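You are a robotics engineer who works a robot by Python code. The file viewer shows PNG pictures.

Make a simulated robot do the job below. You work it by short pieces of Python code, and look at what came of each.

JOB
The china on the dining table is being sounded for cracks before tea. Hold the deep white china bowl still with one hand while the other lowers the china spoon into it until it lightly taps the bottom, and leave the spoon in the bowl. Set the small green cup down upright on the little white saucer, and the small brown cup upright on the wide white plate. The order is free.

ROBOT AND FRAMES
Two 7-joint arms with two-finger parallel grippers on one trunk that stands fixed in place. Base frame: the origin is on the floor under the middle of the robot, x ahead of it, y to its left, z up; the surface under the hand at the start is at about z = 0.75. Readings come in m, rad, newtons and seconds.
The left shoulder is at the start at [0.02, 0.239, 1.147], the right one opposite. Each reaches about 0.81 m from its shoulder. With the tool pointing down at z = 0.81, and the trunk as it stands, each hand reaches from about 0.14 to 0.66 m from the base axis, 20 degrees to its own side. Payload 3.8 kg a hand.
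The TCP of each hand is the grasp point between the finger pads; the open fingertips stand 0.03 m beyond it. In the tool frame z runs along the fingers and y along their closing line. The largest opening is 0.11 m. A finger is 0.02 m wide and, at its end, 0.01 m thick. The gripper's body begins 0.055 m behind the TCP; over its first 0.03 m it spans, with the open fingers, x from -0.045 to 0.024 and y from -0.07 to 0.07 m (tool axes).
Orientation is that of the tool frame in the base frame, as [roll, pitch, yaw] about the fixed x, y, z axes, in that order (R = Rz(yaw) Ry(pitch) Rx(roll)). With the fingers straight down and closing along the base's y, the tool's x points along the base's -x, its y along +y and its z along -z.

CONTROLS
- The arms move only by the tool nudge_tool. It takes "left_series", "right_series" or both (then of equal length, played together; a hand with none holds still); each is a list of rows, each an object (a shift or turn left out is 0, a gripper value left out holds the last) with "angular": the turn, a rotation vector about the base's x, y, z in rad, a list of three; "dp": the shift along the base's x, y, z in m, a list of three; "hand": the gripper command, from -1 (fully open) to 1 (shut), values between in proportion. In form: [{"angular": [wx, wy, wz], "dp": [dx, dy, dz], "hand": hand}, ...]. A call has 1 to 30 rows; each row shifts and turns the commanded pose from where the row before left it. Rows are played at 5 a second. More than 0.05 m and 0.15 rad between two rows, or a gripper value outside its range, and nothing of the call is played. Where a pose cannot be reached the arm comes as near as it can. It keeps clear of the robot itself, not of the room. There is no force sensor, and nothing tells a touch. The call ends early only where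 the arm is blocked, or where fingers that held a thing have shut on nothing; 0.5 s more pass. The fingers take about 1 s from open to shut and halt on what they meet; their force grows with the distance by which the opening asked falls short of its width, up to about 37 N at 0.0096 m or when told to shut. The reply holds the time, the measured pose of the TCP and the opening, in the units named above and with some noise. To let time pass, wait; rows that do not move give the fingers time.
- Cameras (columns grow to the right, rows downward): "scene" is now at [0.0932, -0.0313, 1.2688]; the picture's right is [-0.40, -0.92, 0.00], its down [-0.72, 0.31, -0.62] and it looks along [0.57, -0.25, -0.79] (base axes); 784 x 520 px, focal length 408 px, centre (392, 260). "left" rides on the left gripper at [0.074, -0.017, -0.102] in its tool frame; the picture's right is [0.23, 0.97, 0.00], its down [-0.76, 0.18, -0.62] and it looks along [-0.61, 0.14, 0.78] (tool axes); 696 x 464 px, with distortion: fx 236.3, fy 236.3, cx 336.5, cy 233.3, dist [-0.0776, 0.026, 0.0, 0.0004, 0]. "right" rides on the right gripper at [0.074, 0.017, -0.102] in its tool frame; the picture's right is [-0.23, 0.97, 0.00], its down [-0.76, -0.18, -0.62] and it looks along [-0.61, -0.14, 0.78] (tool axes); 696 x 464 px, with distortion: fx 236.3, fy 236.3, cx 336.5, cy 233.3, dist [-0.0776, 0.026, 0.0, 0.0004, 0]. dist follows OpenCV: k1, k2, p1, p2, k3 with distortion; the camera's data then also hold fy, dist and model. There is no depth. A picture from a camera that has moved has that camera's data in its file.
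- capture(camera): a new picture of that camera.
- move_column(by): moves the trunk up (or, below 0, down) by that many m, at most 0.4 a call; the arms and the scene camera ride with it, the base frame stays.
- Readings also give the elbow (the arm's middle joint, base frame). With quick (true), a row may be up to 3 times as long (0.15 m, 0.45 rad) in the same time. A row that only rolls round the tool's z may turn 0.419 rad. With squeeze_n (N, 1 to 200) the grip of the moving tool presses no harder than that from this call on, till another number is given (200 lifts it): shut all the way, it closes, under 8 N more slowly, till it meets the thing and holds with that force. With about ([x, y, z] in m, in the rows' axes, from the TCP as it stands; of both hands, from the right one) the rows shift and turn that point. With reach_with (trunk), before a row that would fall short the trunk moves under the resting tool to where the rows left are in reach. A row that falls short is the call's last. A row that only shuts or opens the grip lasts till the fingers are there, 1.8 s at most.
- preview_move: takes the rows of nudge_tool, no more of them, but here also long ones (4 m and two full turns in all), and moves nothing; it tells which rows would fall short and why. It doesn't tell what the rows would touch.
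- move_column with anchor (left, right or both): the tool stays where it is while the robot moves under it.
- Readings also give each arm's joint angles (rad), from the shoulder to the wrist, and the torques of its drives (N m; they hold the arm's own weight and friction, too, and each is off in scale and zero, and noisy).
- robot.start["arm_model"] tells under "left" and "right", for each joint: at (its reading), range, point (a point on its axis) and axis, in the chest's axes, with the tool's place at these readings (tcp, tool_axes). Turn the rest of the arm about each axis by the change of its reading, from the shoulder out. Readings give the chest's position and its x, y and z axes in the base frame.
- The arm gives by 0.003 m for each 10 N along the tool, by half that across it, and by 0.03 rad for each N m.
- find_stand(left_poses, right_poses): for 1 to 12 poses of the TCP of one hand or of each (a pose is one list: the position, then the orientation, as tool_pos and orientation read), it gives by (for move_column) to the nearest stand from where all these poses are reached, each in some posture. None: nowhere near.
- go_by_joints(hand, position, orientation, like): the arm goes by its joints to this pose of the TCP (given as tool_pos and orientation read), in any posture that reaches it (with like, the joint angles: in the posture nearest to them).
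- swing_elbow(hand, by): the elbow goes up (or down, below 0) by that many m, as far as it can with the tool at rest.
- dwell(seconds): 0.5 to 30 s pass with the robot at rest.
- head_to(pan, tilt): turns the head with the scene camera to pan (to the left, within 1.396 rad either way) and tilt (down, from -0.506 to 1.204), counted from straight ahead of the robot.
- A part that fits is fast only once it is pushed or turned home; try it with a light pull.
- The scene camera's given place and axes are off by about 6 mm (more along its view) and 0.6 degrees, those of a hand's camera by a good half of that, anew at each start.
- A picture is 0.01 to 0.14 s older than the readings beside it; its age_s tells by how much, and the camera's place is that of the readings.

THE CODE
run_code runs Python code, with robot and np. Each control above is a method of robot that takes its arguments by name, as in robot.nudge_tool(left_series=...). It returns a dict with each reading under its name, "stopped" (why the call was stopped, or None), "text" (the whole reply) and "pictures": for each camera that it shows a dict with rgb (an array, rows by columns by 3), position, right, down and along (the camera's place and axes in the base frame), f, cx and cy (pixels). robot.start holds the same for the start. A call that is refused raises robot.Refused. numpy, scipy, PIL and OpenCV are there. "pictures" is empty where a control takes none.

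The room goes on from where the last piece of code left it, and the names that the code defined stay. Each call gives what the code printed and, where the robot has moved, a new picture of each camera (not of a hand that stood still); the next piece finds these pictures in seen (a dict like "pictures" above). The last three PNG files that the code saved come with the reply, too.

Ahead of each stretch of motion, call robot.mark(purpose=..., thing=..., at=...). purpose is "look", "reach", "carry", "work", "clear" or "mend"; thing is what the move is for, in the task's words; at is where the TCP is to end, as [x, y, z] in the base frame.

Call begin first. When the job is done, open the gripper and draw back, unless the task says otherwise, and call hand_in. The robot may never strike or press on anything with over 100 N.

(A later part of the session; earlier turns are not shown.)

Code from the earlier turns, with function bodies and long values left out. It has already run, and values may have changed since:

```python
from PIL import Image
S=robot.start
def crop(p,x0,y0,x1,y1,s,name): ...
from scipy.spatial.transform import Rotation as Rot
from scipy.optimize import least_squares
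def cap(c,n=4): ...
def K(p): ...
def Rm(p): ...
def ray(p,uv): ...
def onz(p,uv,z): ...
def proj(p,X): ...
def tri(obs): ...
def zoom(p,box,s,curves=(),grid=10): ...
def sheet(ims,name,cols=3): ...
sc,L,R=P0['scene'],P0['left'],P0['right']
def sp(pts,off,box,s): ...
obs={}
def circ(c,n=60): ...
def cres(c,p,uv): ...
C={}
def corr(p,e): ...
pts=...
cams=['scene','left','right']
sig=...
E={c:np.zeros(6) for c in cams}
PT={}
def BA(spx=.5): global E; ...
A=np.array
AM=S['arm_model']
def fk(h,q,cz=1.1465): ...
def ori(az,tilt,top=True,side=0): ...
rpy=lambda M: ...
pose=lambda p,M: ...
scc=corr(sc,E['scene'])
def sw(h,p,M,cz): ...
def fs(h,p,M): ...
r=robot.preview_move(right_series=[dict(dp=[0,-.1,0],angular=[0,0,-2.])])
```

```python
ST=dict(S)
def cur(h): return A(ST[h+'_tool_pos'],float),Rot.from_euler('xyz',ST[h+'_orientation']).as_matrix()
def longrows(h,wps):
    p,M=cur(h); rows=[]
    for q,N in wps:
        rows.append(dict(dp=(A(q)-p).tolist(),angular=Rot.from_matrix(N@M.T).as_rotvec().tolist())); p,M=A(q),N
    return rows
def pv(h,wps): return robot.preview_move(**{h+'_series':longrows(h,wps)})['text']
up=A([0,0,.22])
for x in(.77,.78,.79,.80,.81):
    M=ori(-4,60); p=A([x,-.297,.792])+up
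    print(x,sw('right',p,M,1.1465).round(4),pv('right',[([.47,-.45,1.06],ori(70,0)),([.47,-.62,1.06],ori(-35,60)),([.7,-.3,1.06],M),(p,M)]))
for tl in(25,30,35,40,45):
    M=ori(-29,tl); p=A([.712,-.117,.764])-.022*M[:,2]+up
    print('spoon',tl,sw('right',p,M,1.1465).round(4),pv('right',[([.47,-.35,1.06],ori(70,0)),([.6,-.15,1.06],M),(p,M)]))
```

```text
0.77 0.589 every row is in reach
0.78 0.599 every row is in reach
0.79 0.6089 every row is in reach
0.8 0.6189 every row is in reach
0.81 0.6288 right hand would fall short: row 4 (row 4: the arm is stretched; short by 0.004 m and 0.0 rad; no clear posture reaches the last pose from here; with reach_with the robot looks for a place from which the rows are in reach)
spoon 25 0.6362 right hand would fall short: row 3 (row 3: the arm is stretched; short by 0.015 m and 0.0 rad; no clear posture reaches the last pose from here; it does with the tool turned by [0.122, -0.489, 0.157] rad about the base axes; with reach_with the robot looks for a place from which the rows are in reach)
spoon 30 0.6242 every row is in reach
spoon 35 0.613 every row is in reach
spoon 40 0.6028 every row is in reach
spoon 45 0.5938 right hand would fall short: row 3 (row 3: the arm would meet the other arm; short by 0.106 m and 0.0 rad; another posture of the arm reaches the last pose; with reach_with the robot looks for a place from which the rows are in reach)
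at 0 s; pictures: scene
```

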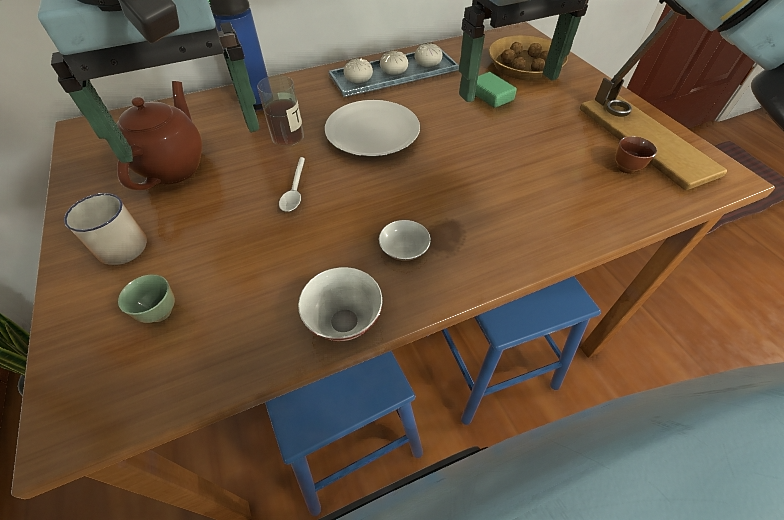

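```python
Rc=corr(R,E['right']); Lc=corr(L,E['left'])
def ony(p,uv,y):
    d=ray(p,uv); o=A(p['position']); return o+d*((y-o[1])/d[:,1])[:,None]
print(ony(Rc,[(150,277),(45,338),(0,362)],-.81).round(3)); print(ony(scc,[(618,78),(672,15)],-.81).round(3))
CMD={h:cur(h) for h in('left','right')}; GR={'left':-1.,'right':-1.}
g_of=lambda w:float(np.clip(1-2*w/.11,-1,1))
def ease(n,ramp=None):
    ramp=ramp or n/2
    k=np.arange(n)+.5; v=np.minimum(1,np.minimum(k,n-k)/ramp); v=np.sin(v*np.pi/2); return np.cumsum(v)/v.sum()
def bez(P,s):
    P=[A(p,float) for p in P]
    while len(P)>1: P=[a*(1-s)+b*s for a,b in zip(P[:-1],P[1:])]
    return P[0]
def slerp(M,N,s): return Rot.from_rotvec(Rot.from_matrix(N@M.T).as_rotvec()*s).as_matrix()@M
def path(h,ctrl,N=None,n=10,w=None,ramp=None,rot=(0,1),Mf=None,start=None,wr=(0,.7)):
    p,M=start or CMD[h]; N=M if N is None else N; out=[]
    u=np.linspace(0,1,200); Q=A([bez([p]+list(ctrl),s) for s in u]); l=np.r_[0,np.cumsum(np.linalg.norm(np.diff(Q,axis=0),axis=1))]+u*1e-6
    for s in ease(n,ramp):
        t=np.clip((s-rot[0])/(rot[1]-rot[0]),0,1)
        g=None if w is None else GR[h]+(g_of(w)-GR[h])*float(np.clip((s-wr[0])/(wr[1]-wr[0]),0,1))
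        out.append((bez([p]+list(ctrl),np.interp(s*l[-1],l,u)),Mf(t) if Mf else slerp(M,N,t),g))
    return out
def torows(h,T):
    p,M=CMD[h]; rows=[]
    for q,N,g in T:
        r=dict(dp=(q-p).tolist(),angular=Rot.from_matrix(N@M.T).as_rotvec().tolist()); p,M=q,N
        if g is not None: r['hand']=float(g)
        rows.append(r)
    return rows
def show(r,hs=('left','right')):
    print('t',r['time_s'],'stopped',r['stopped'],'chest',r['chest position'][2])
    for h in hs:
        p,M=cur(h); print(h,p,'err',(p-CMD[h][0]).round(4),Rot.from_matrix(M@CMD[h][1].T).as_rotvec().round(3),'w',r[h+'_grip_width'],'elbow',r[h+'_elbow'],'\n  q',r[h+'_joint angles'],'tq',r[h+'_joint torques'])
def prev(**T):
    a={h+'_series':torows(h,t) for h,t in T.items()}
    for k,rows in a.items(): print(k,len(rows),'max',max(np.linalg.norm(r['dp']) for r in rows).round(3),max(np.linalg.norm(r['angular']) for r in rows).round(3))
    t=robot.preview_move(**a)['text']; print(t); return t.startswith('every')
def go(left=None,right=None,**kw):
    T={h:t for h,t in(('left',left),('right',right)) if t}
    r=robot.nudge_tool(**{h+'_series':torows(h,t) for h,t in T.items()},**kw); ST.update(r)
    for h,t in T.items():
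        CMD[h]=(t[-1][0],t[-1][1]); gs=[x[2] for x in t if x[2] is not None]
        if gs: GR[h]=gs[-1]
    show(r,T)
    if r['stopped'] or 'short' in r['text']:
        print(r['text'])
        for h in T: CMD[h]=cur(h)
    return r
Mb=ori(-45,57); M0=CMD['right'][1]
def spin(M0,az,tilt,turn):
    ax=A([np.sin(np.radians(az)),-np.cos(np.radians(az)),0]); N=ori(az,tilt)
    f=lambda s:Rot.from_rotvec(ax*np.radians(tilt)*s).as_matrix()@Rot.from_rotvec([0,0,np.radians(turn)*s]).as_matrix()@M0
    e=Rot.from_matrix(N@f(1).T).as_rotvec(); assert np.linalg.norm(e)<.02
    return lambda s:Rot.from_rotvec(e*s).as_matrix()@f(s)
pre=A([.4875,-.708,.787])-.105*Mb[:,2]; print(pre)
TR=path('right',[pre+[0,0,.2]],n=30,ramp=4,Mf=spin(M0,-45,57,-225))
TL=path('left',[[.48,.13,.98]],n=30,Mf=spin(CMD['left'][1],-90,55,90))
prev(left=TL,right=TR)
```

```text
[[ 0.67  -0.81   0.818]
 [ 0.607 -0.81   0.983]
 [ 0.594 -0.81   1.016]]
[[ 0.664 -0.81   0.823]
 [ 0.615 -0.81   0.963]]
[ 0.42523189 -0.64573189  0.8441871 ]
left_series 30 max 0.007 0.096
right_series 30 max 0.011 0.149
every row is in reach
at 0 s; pictures: scene
```

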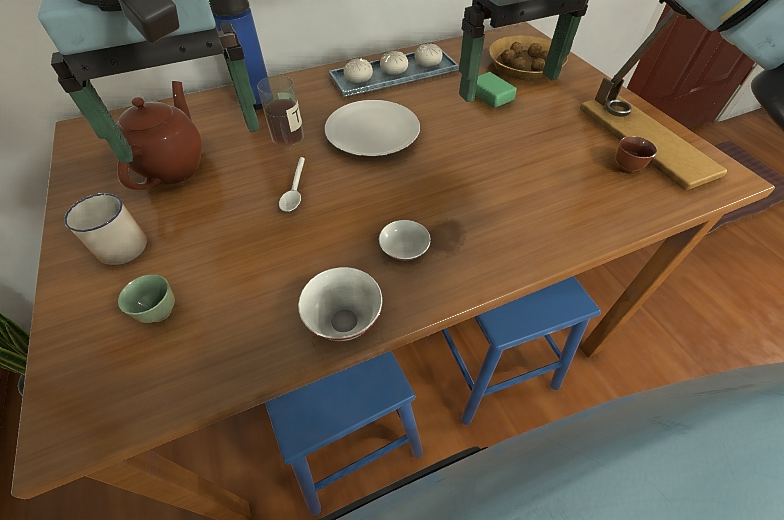

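```python
TR=path('right',[pre+[0,0,.2]],n=30,ramp=4,Mf=spin(M0,-45,57,-225),w=.094,wr=(.5,.65))
robot.mark(purpose='reach',thing='small brown cup',at=[.483,-.703,.79])
r=go(left=TL,right=TR)
```

```text
t 6.5 stopped None chest 1.1458
left [0.48   0.1297 0.9799] err [ 0.     -0.0003 -0.0001] [ 0.004 -0.003 -0.   ] w 0.1099 elbow [0.2452, 0.4712, 1.102] 
  q [1.363, 0.88, -1.45, 1.644, -0.89, 0.953, -1.101] tq [14.06, 0.83, 8.03, 1.62, 0.54, -0.33, -0.02]
right [ 0.4249 -0.6444  1.0446] err [-0.0003  0.0013  0.0004] [-0.    -0.004 -0.001] w 0.0943 elbow [0.0147, -0.5615, 1.1603] 
  q [1.143, 1.691, -1.187, 1.88, -2.473, 1.054, 1.278] tq [5.77, 6.54, 6.71, -0.5, -0.55, -0.1, -0.22]
at 6 s; pictures: scene, right, left
```

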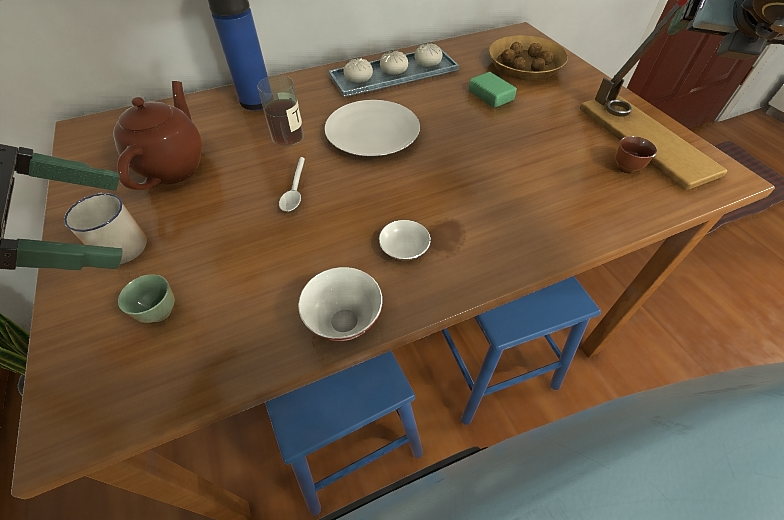

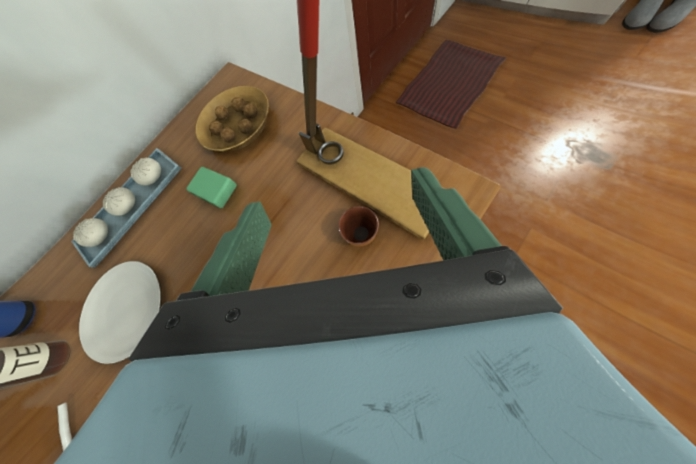

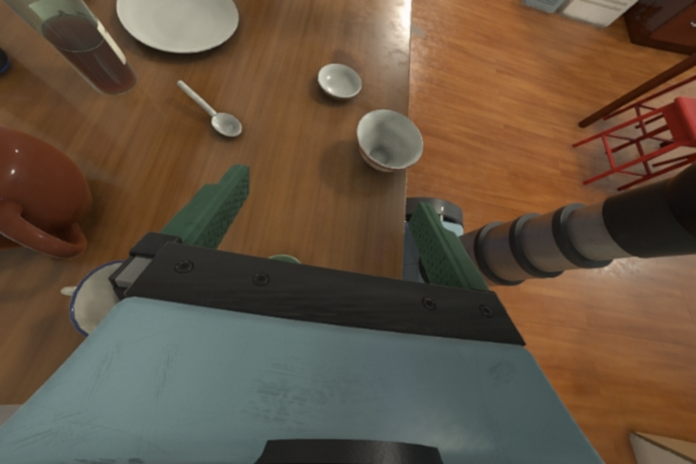

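```python
from scipy.ndimage import map_coordinates, gaussian_filter1d
P1={c:cap(c,5) for c in('scene','left','right')}
L1,R1=P1['left'],P1['right']
def ov(c,p,box,s,ks=(),extra=()): return zoom(corr(p,E[c]),box,s,[circ(C[k],40) for k in ks]+list(extra))
sheet([ov('left',L1,(350,100,430,180),7,['bowl','bowlbot']),ov('left',L1,(170,70,250,150),7,(),[[PT['hend'],PT['neck']]]),ov('left',L1,(305,50,375,110),8,['saucer']),ov('left',L1,(108,0,248,70),4,['plate']),ov('right',R1,(325,195,395,260),8,['brown']),ov('right',R1,(65,255,175,370),5,['plate'])],'a.png')
sheet([zoom(P1['scene'],(0,130,140,285),6),zoom(R1,(45,390,95,455),10)],'b.png')
```

```text
at 6 s; pictures: a.png, b.png
```

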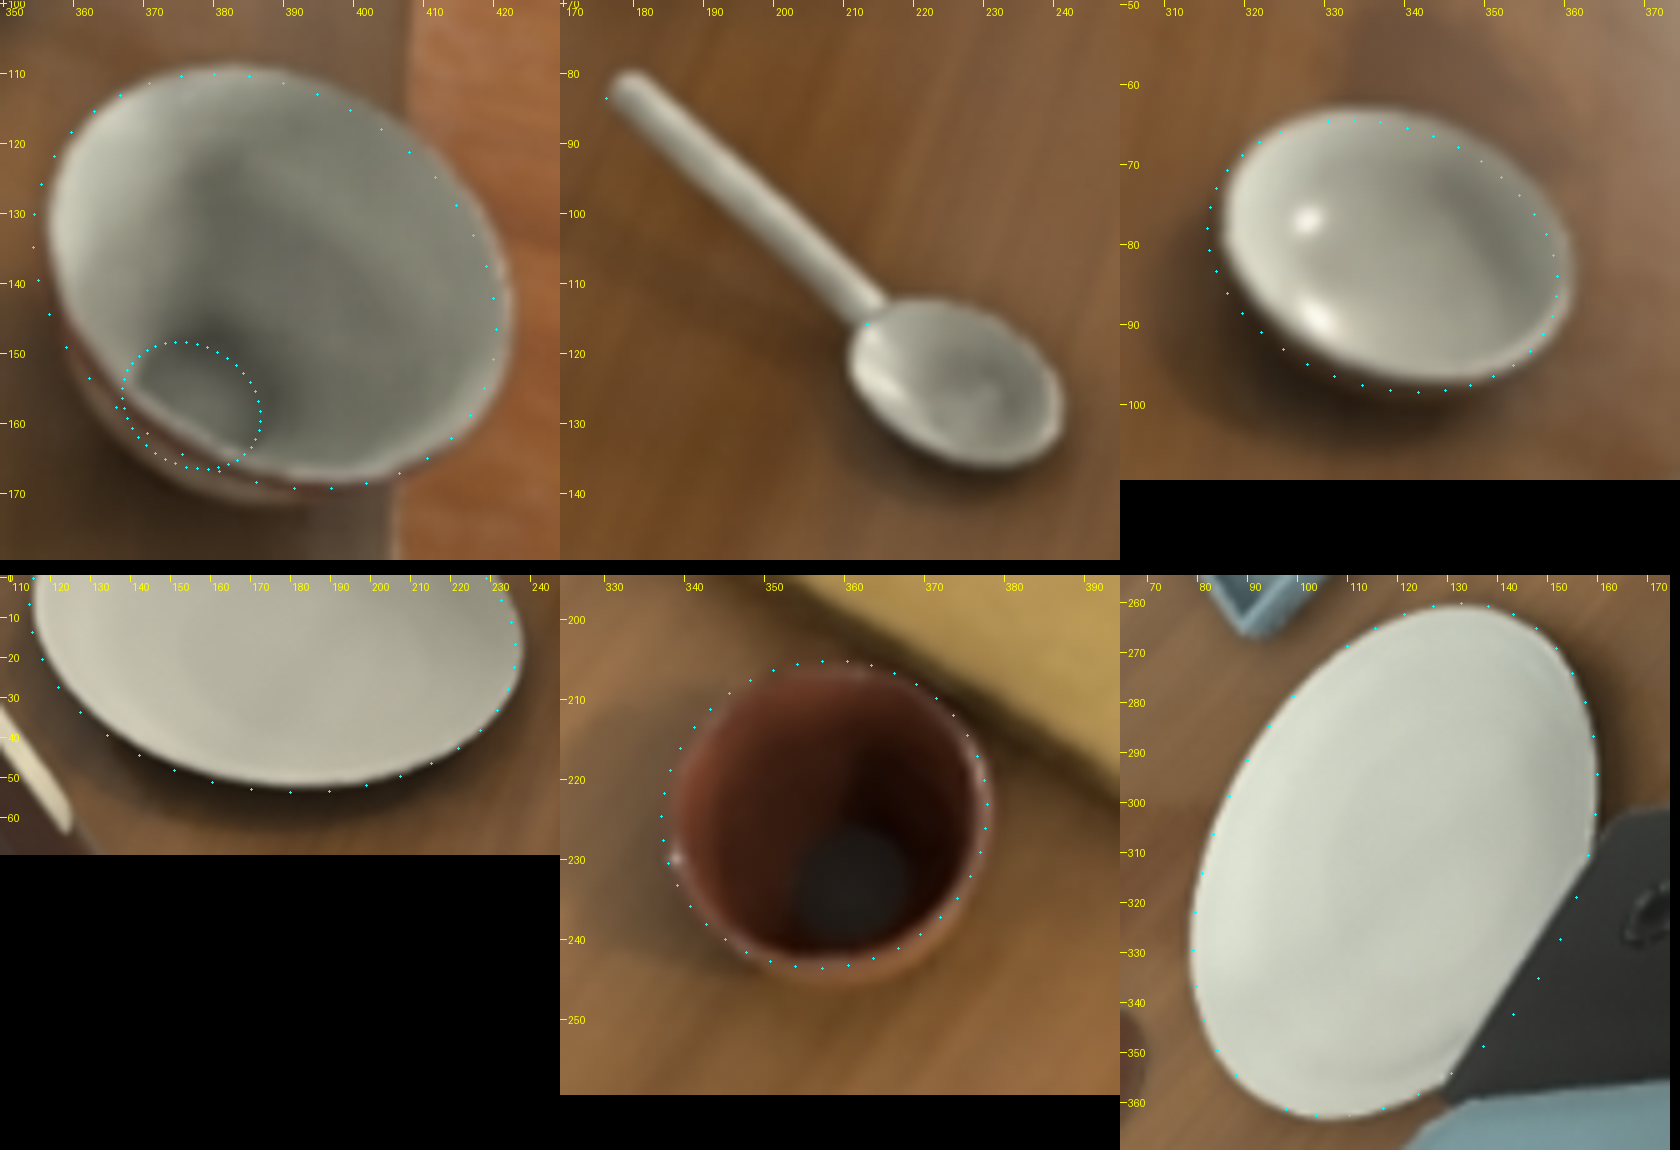

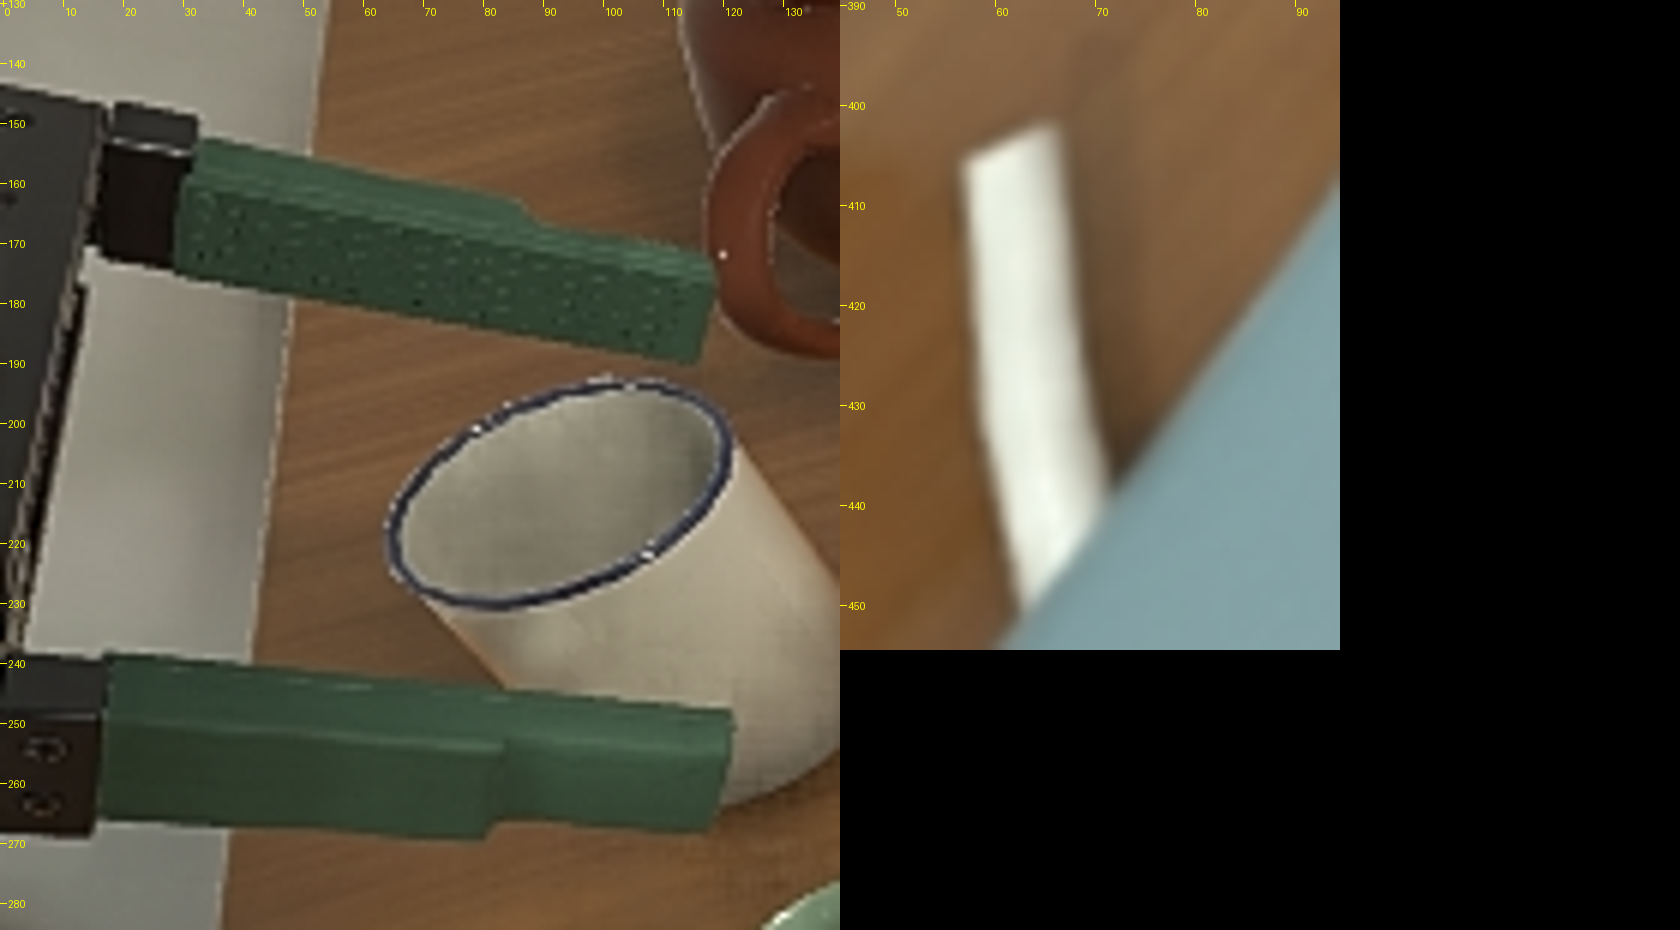

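```python
obs['bowl'].append(('left',L1,sp([(225,64),(110,98),(52,180),(50,260),(85,350),(170,435),(260,475),(350,482),(450,445),(505,370),(512,290),(460,175),(350,92)],(0,0),(350,100),7)))
obs['saucer'].append(('left',L1,sp([(1360,107),(1265,135),(1223,215),(1260,305),(1340,362),(1440,382),(1530,352),(1574,275),(1545,190),(1460,127)],(1120,0),(305,50),8)))
obs['plate'].append(('left',L1,sp([(34,600),(50,665),(110,730),(200,772),(305,787),(420,765),(500,710),(524,650),(505,590)],(0,575),(108,0),4)))
obs['plate'].append(('right',R1,sp([(1590,850),(1598,780),(1570,665),(1460,605),(1340,655),(1240,775),(1190,940),(1225,1060),(1330,1119),(1420,1098)],(1120,575),(65,255),5)))
obs['brown'].append(('right',R1,sp([(835,660),(740,690),(680,760),(668,840),(710,925),(820,970),(930,935),(993,820),(965,725),(900,675)],(560,575),(325,195),8)))
pts['hend']+=[('left',L1,sp([(624,80)],(560,0),(170,70),7)[0]),('right',R1,A([61.5,403.5]))]
pts['neck']+=[('left',L1,sp([(875,312)],(560,0),(170,70),7)[0])]
BA()
r=robot.move_column(by=-.2,anchor='left'); ST.update(r); CMD['right']=(CMD['right'][0]-[0,0,.2],CMD['right'][1]); show(r)
```

```text
scene [ 0.0027 -0.0025  0.004  -0.0022  0.0064  0.0072]
left [ 0.0012 -0.002  -0.0032 -0.0035 -0.0092  0.0028]
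right [-0.0005  0.0004  0.002   0.0002  0.005   0.0005]
bowl [ 0.3896 -0.0916  0.8083  0.0558] [0.001  0.0008 0.0016 0.0002]
bowlbot [ 0.39   -0.0912  0.7548  0.0186] [0.001  0.0009 0.0017 0.0002]
green [0.515  0.1498 0.7996 0.0328] [0.0013 0.0013 0.0022 0.0002]
saucer [ 0.4827 -0.2299  0.7698  0.0421] [0.0009 0.0008 0.0016 0.0001]
brown [ 0.4862 -0.7074  0.8019  0.0328] [0.001  0.0008 0.0019 0.0002]
plate [ 0.7926 -0.3005  0.7697  0.0998] [0.0009 0.0007 0.0016 0.0002]
hend [ 0.7399 -0.1361  0.7779] [0.0012 0.001  0.0018]
neck [ 0.6758 -0.0989  0.7627] [0.0013 0.001  0.002 ]
tcorner [0.3357 0.3208 0.7483] [0.0013 0.0021 0.0027]
bb [ 0.3909 -0.7617  0.757 ] [0.0014 0.0039 0.0035]
bt [ 0.3938 -0.7639  0.7659] [0.0014 0.0039 0.0035]
bt2 [ 0.3922 -0.8516  0.7692] [0.0014 0.0045 0.0034]
soapb [ 0.7675 -0.5897  0.753 ] [0.004  0.0049 0.0039]
soapt [ 0.7734 -0.5907  0.7762] [0.0039 0.0048 0.0036]
rms 0.6747114948007992
t 10.2 stopped None chest 0.9484
left [0.48   0.1298 0.9804] err [ 0.     -0.0002  0.0004] [-0.003  0.001 -0.001] w 0.1099 elbow [0.2552, 0.4581, 0.9926] 
  q [1.735, 0.831, -1.372, 1.555, -0.764, 1.21, -0.834] tq [13.91, -0.28, 7.69, 0.44, 0.47, -0.65, -0.02]
right [ 0.4245 -0.6457  0.8437] err [-0.0007  0.     -0.0005] [-0.002 -0.001 -0.003] w 0.0943 elbow [0.0131, -0.5652, 0.9608] 
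  q [1.161, 1.689, -1.208, 1.88, -2.477, 1.052, 1.278] tq [5.71, 5.34, 6.46, -0.75, -0.66, -0.15, -0.13]
at 10 s; pictures: scene, right
```

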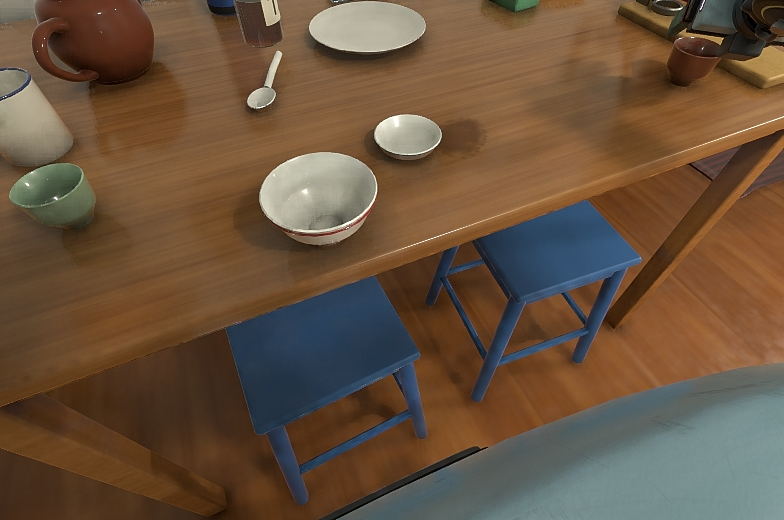

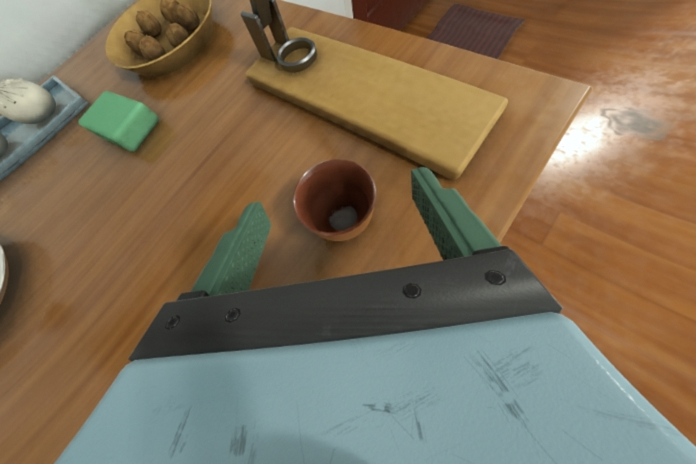

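```python
s2=cap('scene',5); R2=cap('right',5)
robot.mark(purpose='look',thing='small brown cup and wide white plate',at=CMD['right'][0].tolist())
r=robot.head_to(pan=-.45,tilt=.5); ST.update(r)
s3=cap('scene',6)
Image.fromarray(s3['rgb']).resize((1568,1040),Image.BICUBIC).save('a.png')
def auto(c,p,k,s=None,m=14,extra=(),ks=None):
    uv=proj(corr(p,E[c]),np.r_[circ(C[k]),[[C[k][0],C[k][1],.745]]]); x0,y0=(uv.min(0)-m).astype(int); x1,y1=(uv.max(0)+m).astype(int)
    s=s or int(600//max(x1-x0,y1-y0)); print(c,k,(int(x0),int(y0)),s); return ov(c,p,(x0,y0,x1,y1),s,ks or [k],extra)
def sheet6(ims,name,cols=3):
    o=Image.new('RGB',(600*min(cols,len(ims)),600*(-(-len(ims)//cols))))
    for k,i in enumerate(ims): o.paste(i,(k%cols*600,k//cols*600))
    o.save(name)
u=proj(corr(s3,E['scene']),PT['neck'])[0].astype(int); print('spoon',u-[35,48])
sheet6([auto('scene',s3,'bowl',ks=['bowl','bowlbot']),auto('scene',s3,'green'),auto('scene',s3,'brown'),auto('scene',s3,'saucer'),auto('right',R2,'brown'),ov('scene',s3,(u[0]-35,u[1]-48,u[0]+40,u[1]+27),8,(),[[PT['neck'],PT['hend']]])],'b.png')
```

```text
spoon [226 241]
scene bowl (227, 344) 3
scene green (-37, 363) 5
scene brown (606, 215) 8
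scene saucer (346, 299) 6
right brown (279, 96) 5
at 12 s; pictures: scene, a.png, b.png
```

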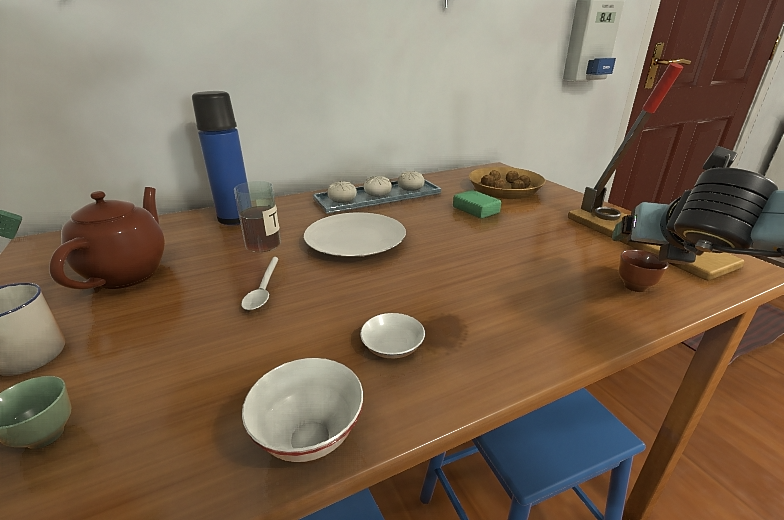

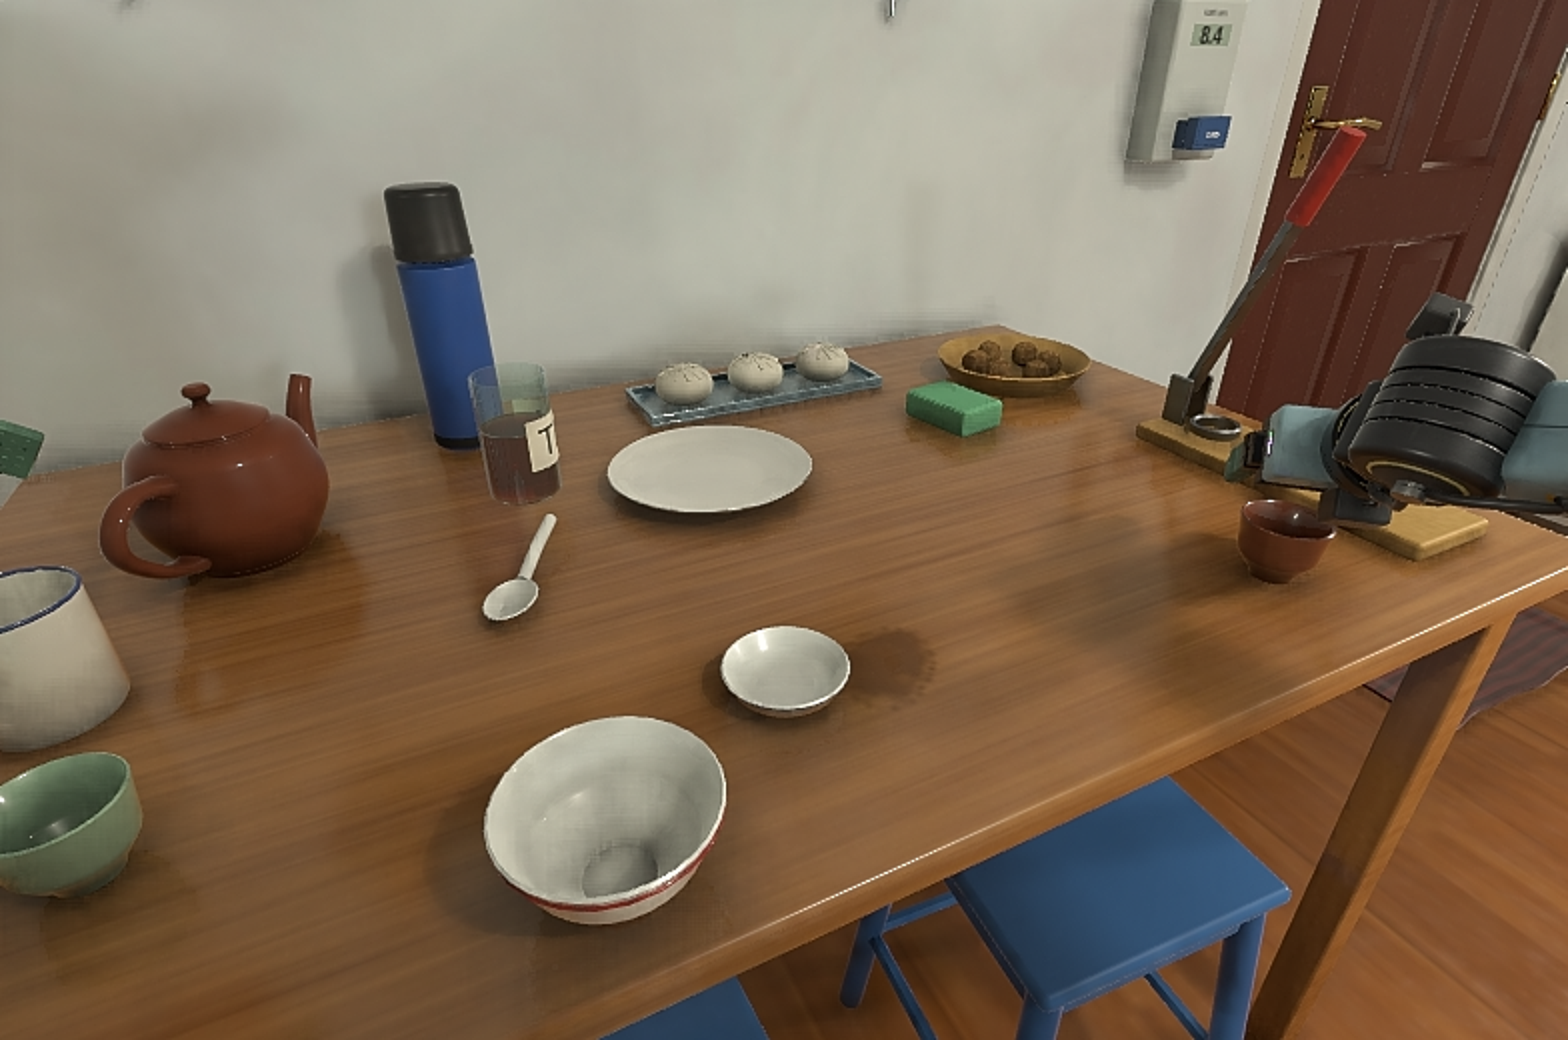

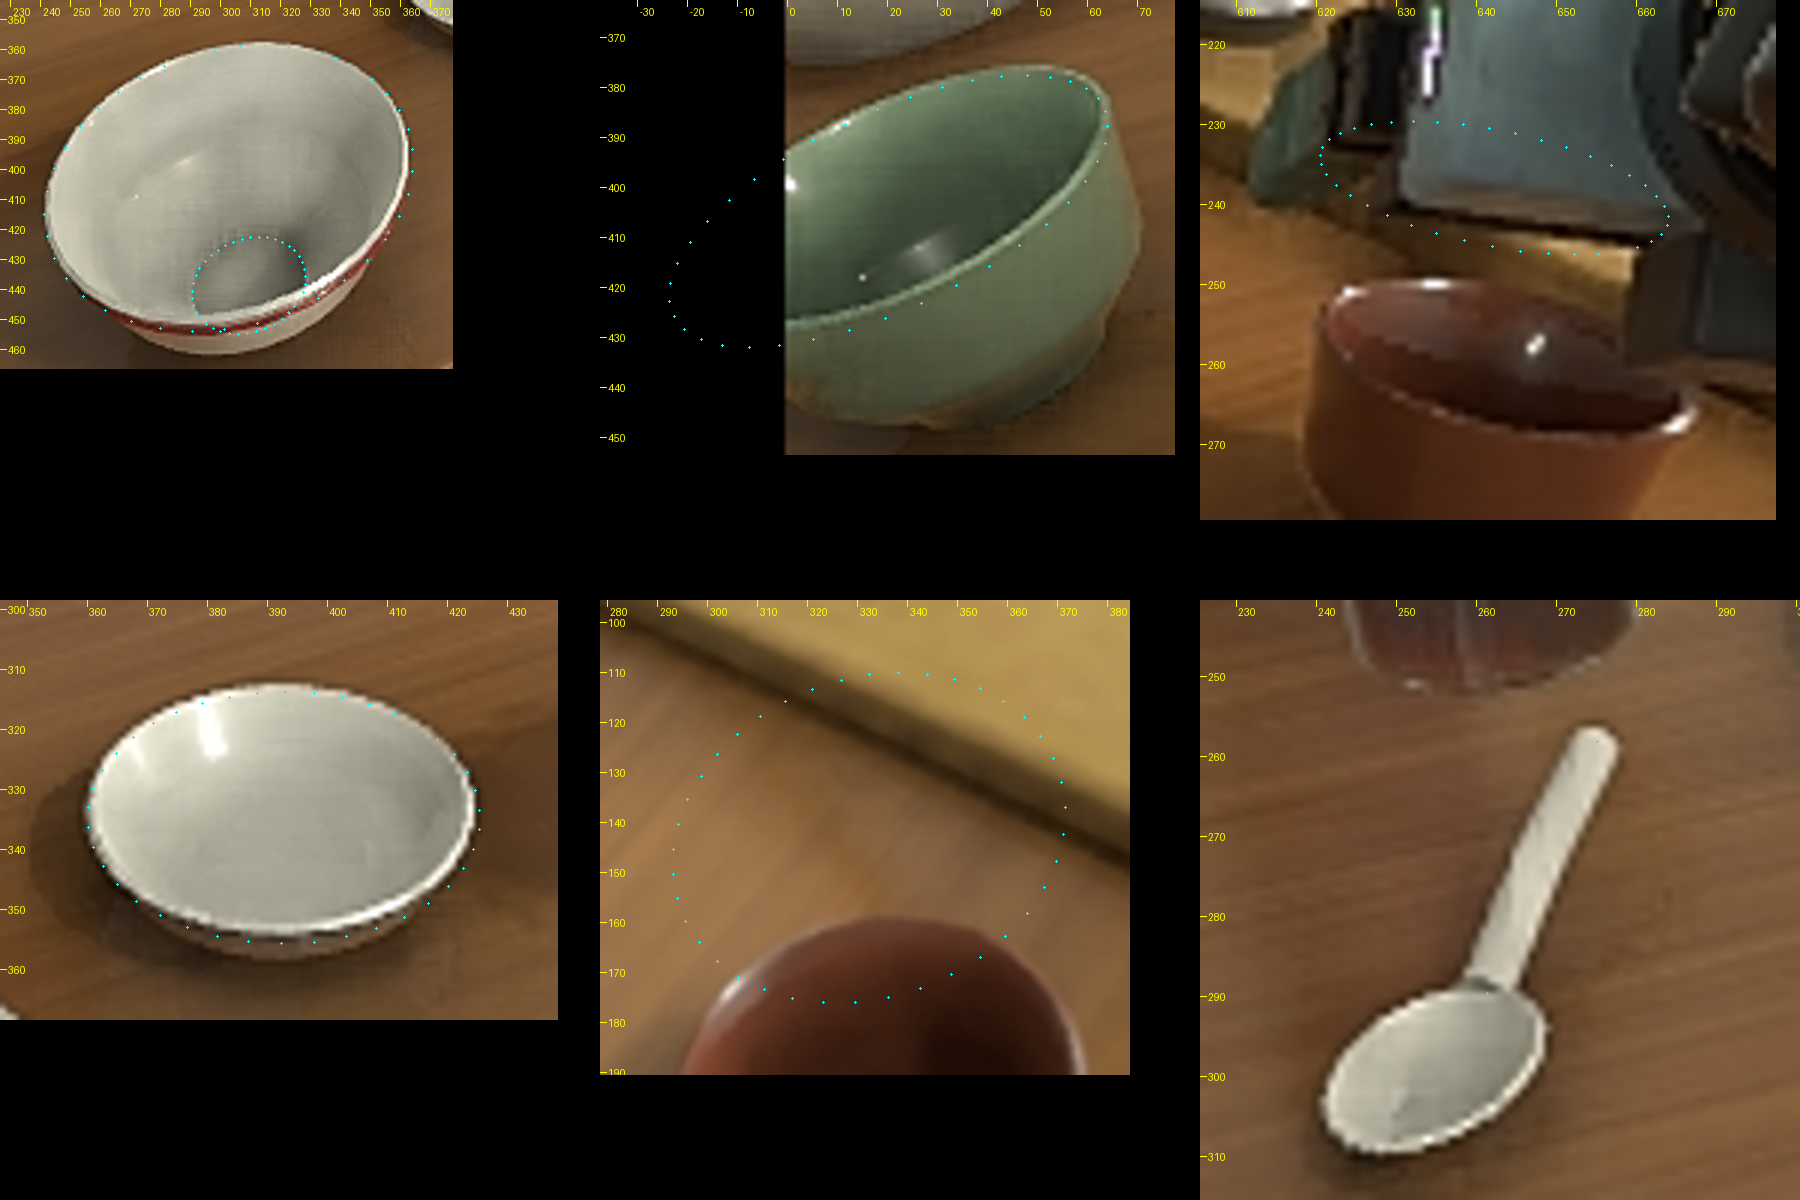

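```python
R2b=cap('right',5)
sheet6([ov('right',R2b,(285,150,385,250),6,['brown']),ov('right',R2,(285,150,385,250),6,['brown']),ov('scene',s3,(610,238,675,300),9,['brown']),ov('scene',s2,(660,25,735,95),8,['brown']),ov('right',R2b,(420,85,520,185),6,(),[[PT['bb'],PT['bt'],PT['bt2']]]),ov('scene',P1['scene'],(600,120,675,190),8,['brown'])],'a.png')
```

```text
at 12 s; pictures: a.png
```

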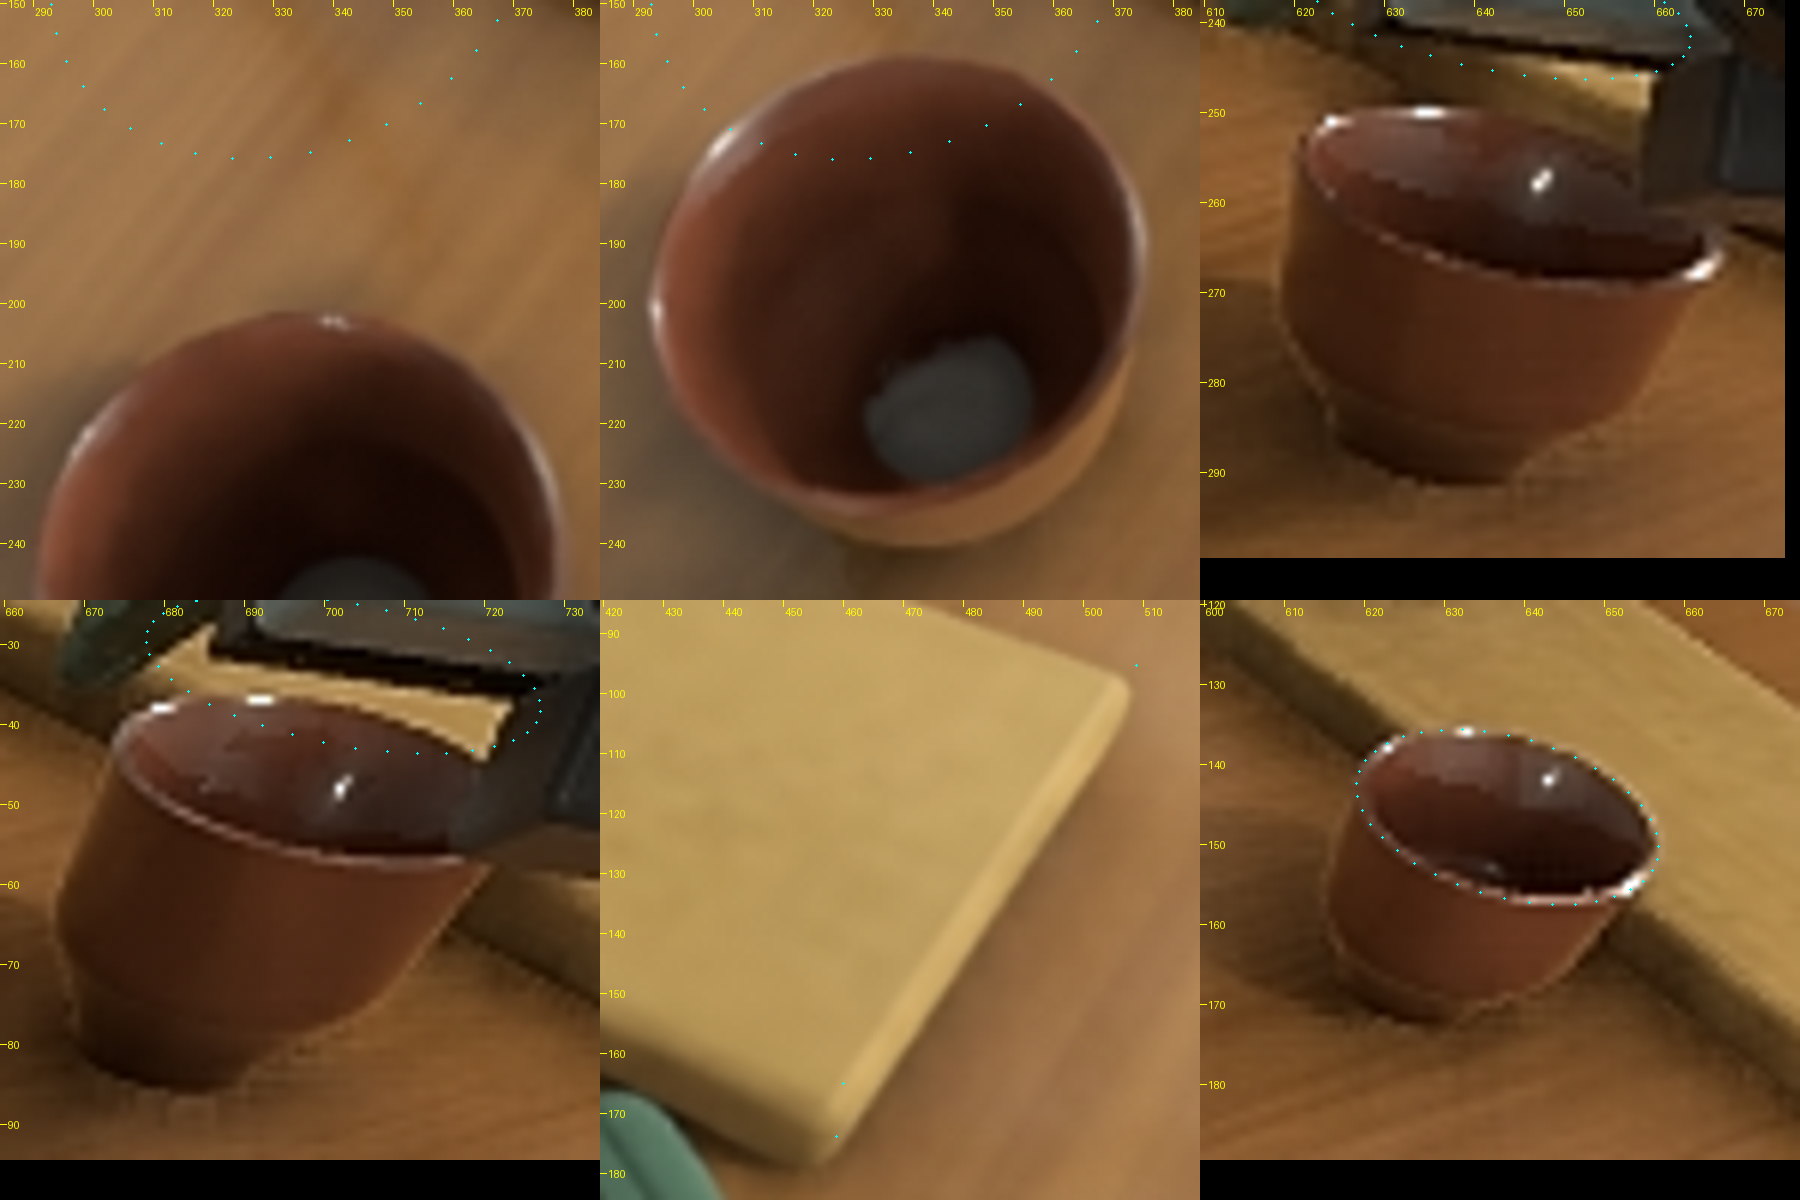

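```python
def fitxy(c,p,uv,z,rad=None):
    pc=corr(p,E[c]); m=onz(pc,uv,z).mean(0)
    if rad: r=least_squares(lambda x:cres(np.r_[x,z,rad],pc,uv),m[:2]-[.01,-.01],x_scale=.01)
    else: r=least_squares(lambda x:cres(np.r_[x[:2],z,x[2]],pc,uv),np.r_[m[:2],.035],x_scale=.01)
    return r.x.round(4),np.sqrt(np.mean(r.fun**2)).round(2)
print(fitxy('right',R2,sp([(920,54),(790,85),(700,155),(650,290),(690,420),(780,495),(880,514),(1020,470),(1110,375),(1146,240),(1100,130),(1020,72)],(600,0),(285,150),6),.801))
print(fitxy('right',R2b,sp([(40,580),(55,470),(120,385),(210,330),(310,311),(420,340),(520,425),(565,550)],(0,0),(285,150),6),.801,.0328))
r=robot.dwell(seconds=1.0); ST.update(r); print(r['time_s'])
R3=cap('right',4); s4=cap('scene',4)
sheet6([ov('right',R2b,(280,180,400,300),5),ov('right',R3,(280,180,400,300),5),ov('scene',s3,(605,235,680,310),8),ov('scene',s4,(605,235,680,310),8)],'a.png',2)
```

```text
(array([ 0.4556, -0.67  ,  0.0317]), np.float64(0.36))
(array([ 0.4317, -0.6388]), np.float64(1.32))
12.6
at 13 s; pictures: scene, a.png
```

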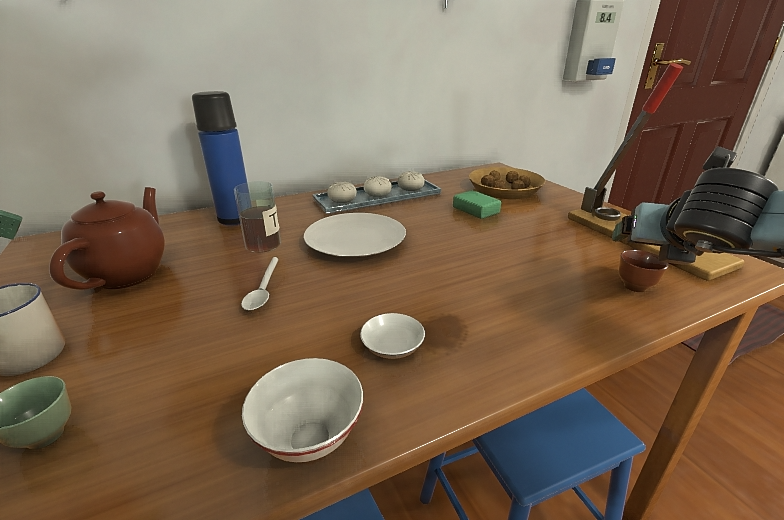

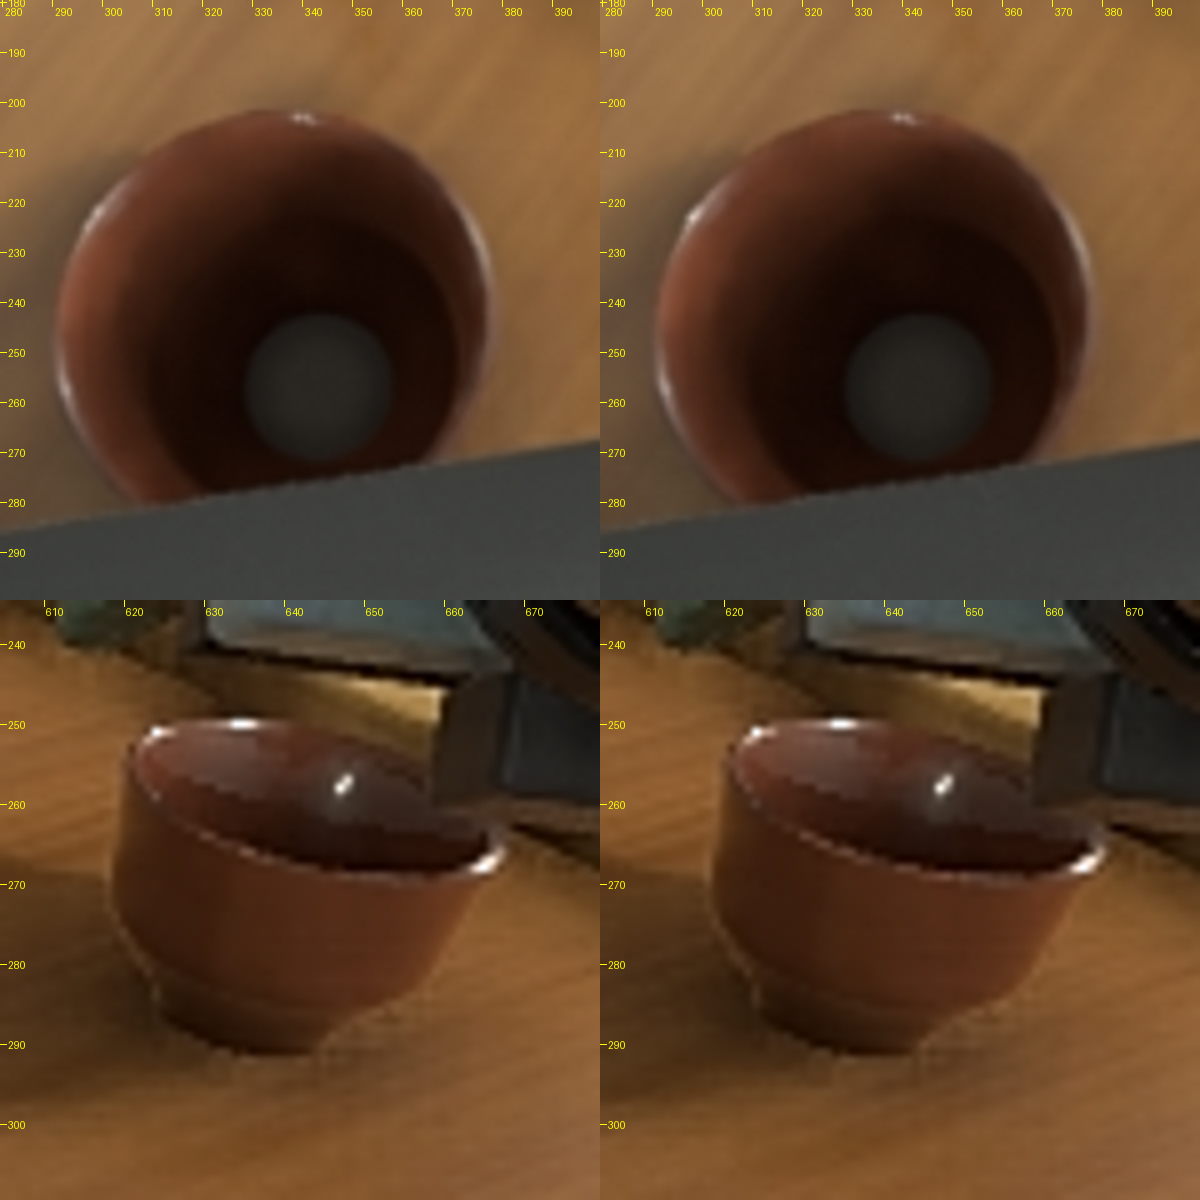

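```python
obs['brown2']=[('right',R3,sp([(880,109),(780,135),(700,200),(660,290),(657,370),(690,445),(735,495),(1045,445),(1085,375),(1095,290),(1065,205),(990,137)],(600,0),(280,180),5)),
 ('scene',s3,sp([(1430,106),(1330,116),(1300,148),(1330,200),(1400,246),(1500,280),(1620,292),(1700,281),(1724,250),(1600,155),(1520,122)],(1200,0),(610,238),9))]
C['brown2']=A([.432,-.639,.8,.032])
obs['brownbot']=[('right',R3,sp([(920,313),(868,335),(845,388),(866,440),(918,461),(970,438),(993,385),(972,333)],(600,0),(280,180),5))]
bb_=obs.pop('brownbot')
def edges(c,p,k,n=36,rng=4,chan=None):
    pc=corr(p,E[c]); X=circ(C[k],n); uv=proj(pc,X); t=np.roll(uv,-1,0)-np.roll(uv,1,0); nn=np.c_[t[:,1],-t[:,0]]; nn/=np.linalg.norm(nn,axis=1)[:,None]
    if ((uv-uv.mean(0))*nn).sum()<0: nn=-nn
    im=p['rgb'][:,:,2].astype(float) if chan is None else chan; s=np.arange(-rng,rng+.01,.1); out=[]
    for u,m in zip(uv,nn):
        q=u+s[:,None]*m
        if q.min()<1 or q[:,0].max()>im.shape[1]-2 or q[:,1].max()>im.shape[0]-2: continue
        g=-gaussian_filter1d(map_coordinates(im,[q[:,1],q[:,0]],order=1),6,order=1,mode='nearest'); i=g.argmax()
        if 3<i<len(s)-4 and g[i]>1.5: out.append(q[i])
    return A(out)
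for k in('bowl','saucer','plate'):
    for p in(s2,s3): obs[k].append(('scene',p,edges('scene',p,k)))
obs['green'].append(('scene',s3,sp([(790,148),(860,110),(950,76),(1030,65),(1090,78),(1110,115),(1090,175),(1020,240),(920,297),(830,325),(790,330)],(600,0),(-37,363),5)))
pts['hend'].append(('scene',s3,sp([(1599,735)],(1200,600),(226,241),8)[0])); pts['neck'].append(('scene',s3,sp([(1491,984)],(1200,600),(226,241),8)[0]))
pts['bb'].append(('right',R2b,A([456,179.5])));pts['bt'].append(('right',R2b,A([457,171.5])));pts['bt2'].append(('right',R2b,A([507,97.5])))
BA()
print('bottom',[(z,fitxy('right',R3,bb_[0][2],z)) for z in(.75,.755,.76)])
c=C['brown2']
sheet6([ov('scene',s4,(610,238,675,300),9,['brown2'],[circ([c[0],c[1],.75,.017],30),circ([c[0],c[1],.775,.029],30)]),ov('scene',s2,(0,150,110,245),5,['green'],[circ([*C['green'][:2],.75,.017],30),circ([*C['green'][:2],.775,.029],30)]),ov('scene',s3,(235,350,375,475),4,['bowl'],[circ([*C['bowl'][:2],.79,.048],40),circ([*C['bowl'][:2],.775,.042],40)])],'a.png')
```

```text
scene [ 0.0061 -0.0044 -0.0022 -0.0051  0.0014  0.0074]
left [ 0.0018 -0.001  -0.0078 -0.0048 -0.0064  0.0041]
right [-0.0005 -0.0012 -0.0017 -0.0045  0.0065  0.0009]
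bowl [ 0.3876 -0.0907  0.8104  0.0559] [0.0003 0.0004 0.0006 0.0001]
bowlbot [ 0.3881 -0.0903  0.757   0.0187] [0.0003 0.0004 0.0008 0.0002]
green [0.5136 0.1524 0.8025 0.033 ] [0.0007 0.0005 0.001  0.0002]
saucer [ 0.4809 -0.2291  0.7725  0.042 ] [0.0003 0.0004 0.0005 0.0001]
brown [ 0.4849 -0.7075  0.8032  0.0329] [0.0004 0.0006 0.0009 0.0002]
plate [ 0.7914 -0.2992  0.7722  0.0998] [0.0005 0.0003 0.0005 0.0002]
brown2 [ 0.4328 -0.6415  0.8018  0.0318] [0.0005 0.0005 0.0007 0.0002]
hend [ 0.7387 -0.1345  0.7809] [0.0009 0.0006 0.0008]
neck [ 0.6746 -0.0975  0.7655] [0.0011 0.0006 0.0012]
tcorner [0.333  0.3254 0.7502] [0.0007 0.0014 0.002 ]
bb [ 0.3888 -0.7543  0.7633] [0.0006 0.0019 0.0022]
bt [ 0.3914 -0.7555  0.7727] [0.0006 0.002  0.0022]
bt2 [ 0.3912 -0.8509  0.7708] [0.0007 0.0036 0.0028]
soapb [ 0.7659 -0.588   0.7554] [0.0038 0.0047 0.0035]
soapt [ 0.7717 -0.589   0.7787] [0.0037 0.0046 0.0032]
rms 0.6340250952703588
bottom [(0.75, (array([ 0.4336, -0.641 ,  0.0138]), np.float64(0.06))), (0.755, (array([ 0.4323, -0.6407,  0.0135]), np.float64(0.06))), (0.76, (array([ 0.4311, -0.6403,  0.0131]), np.float64(0.06)))]
at 13 s; pictures: a.png
```

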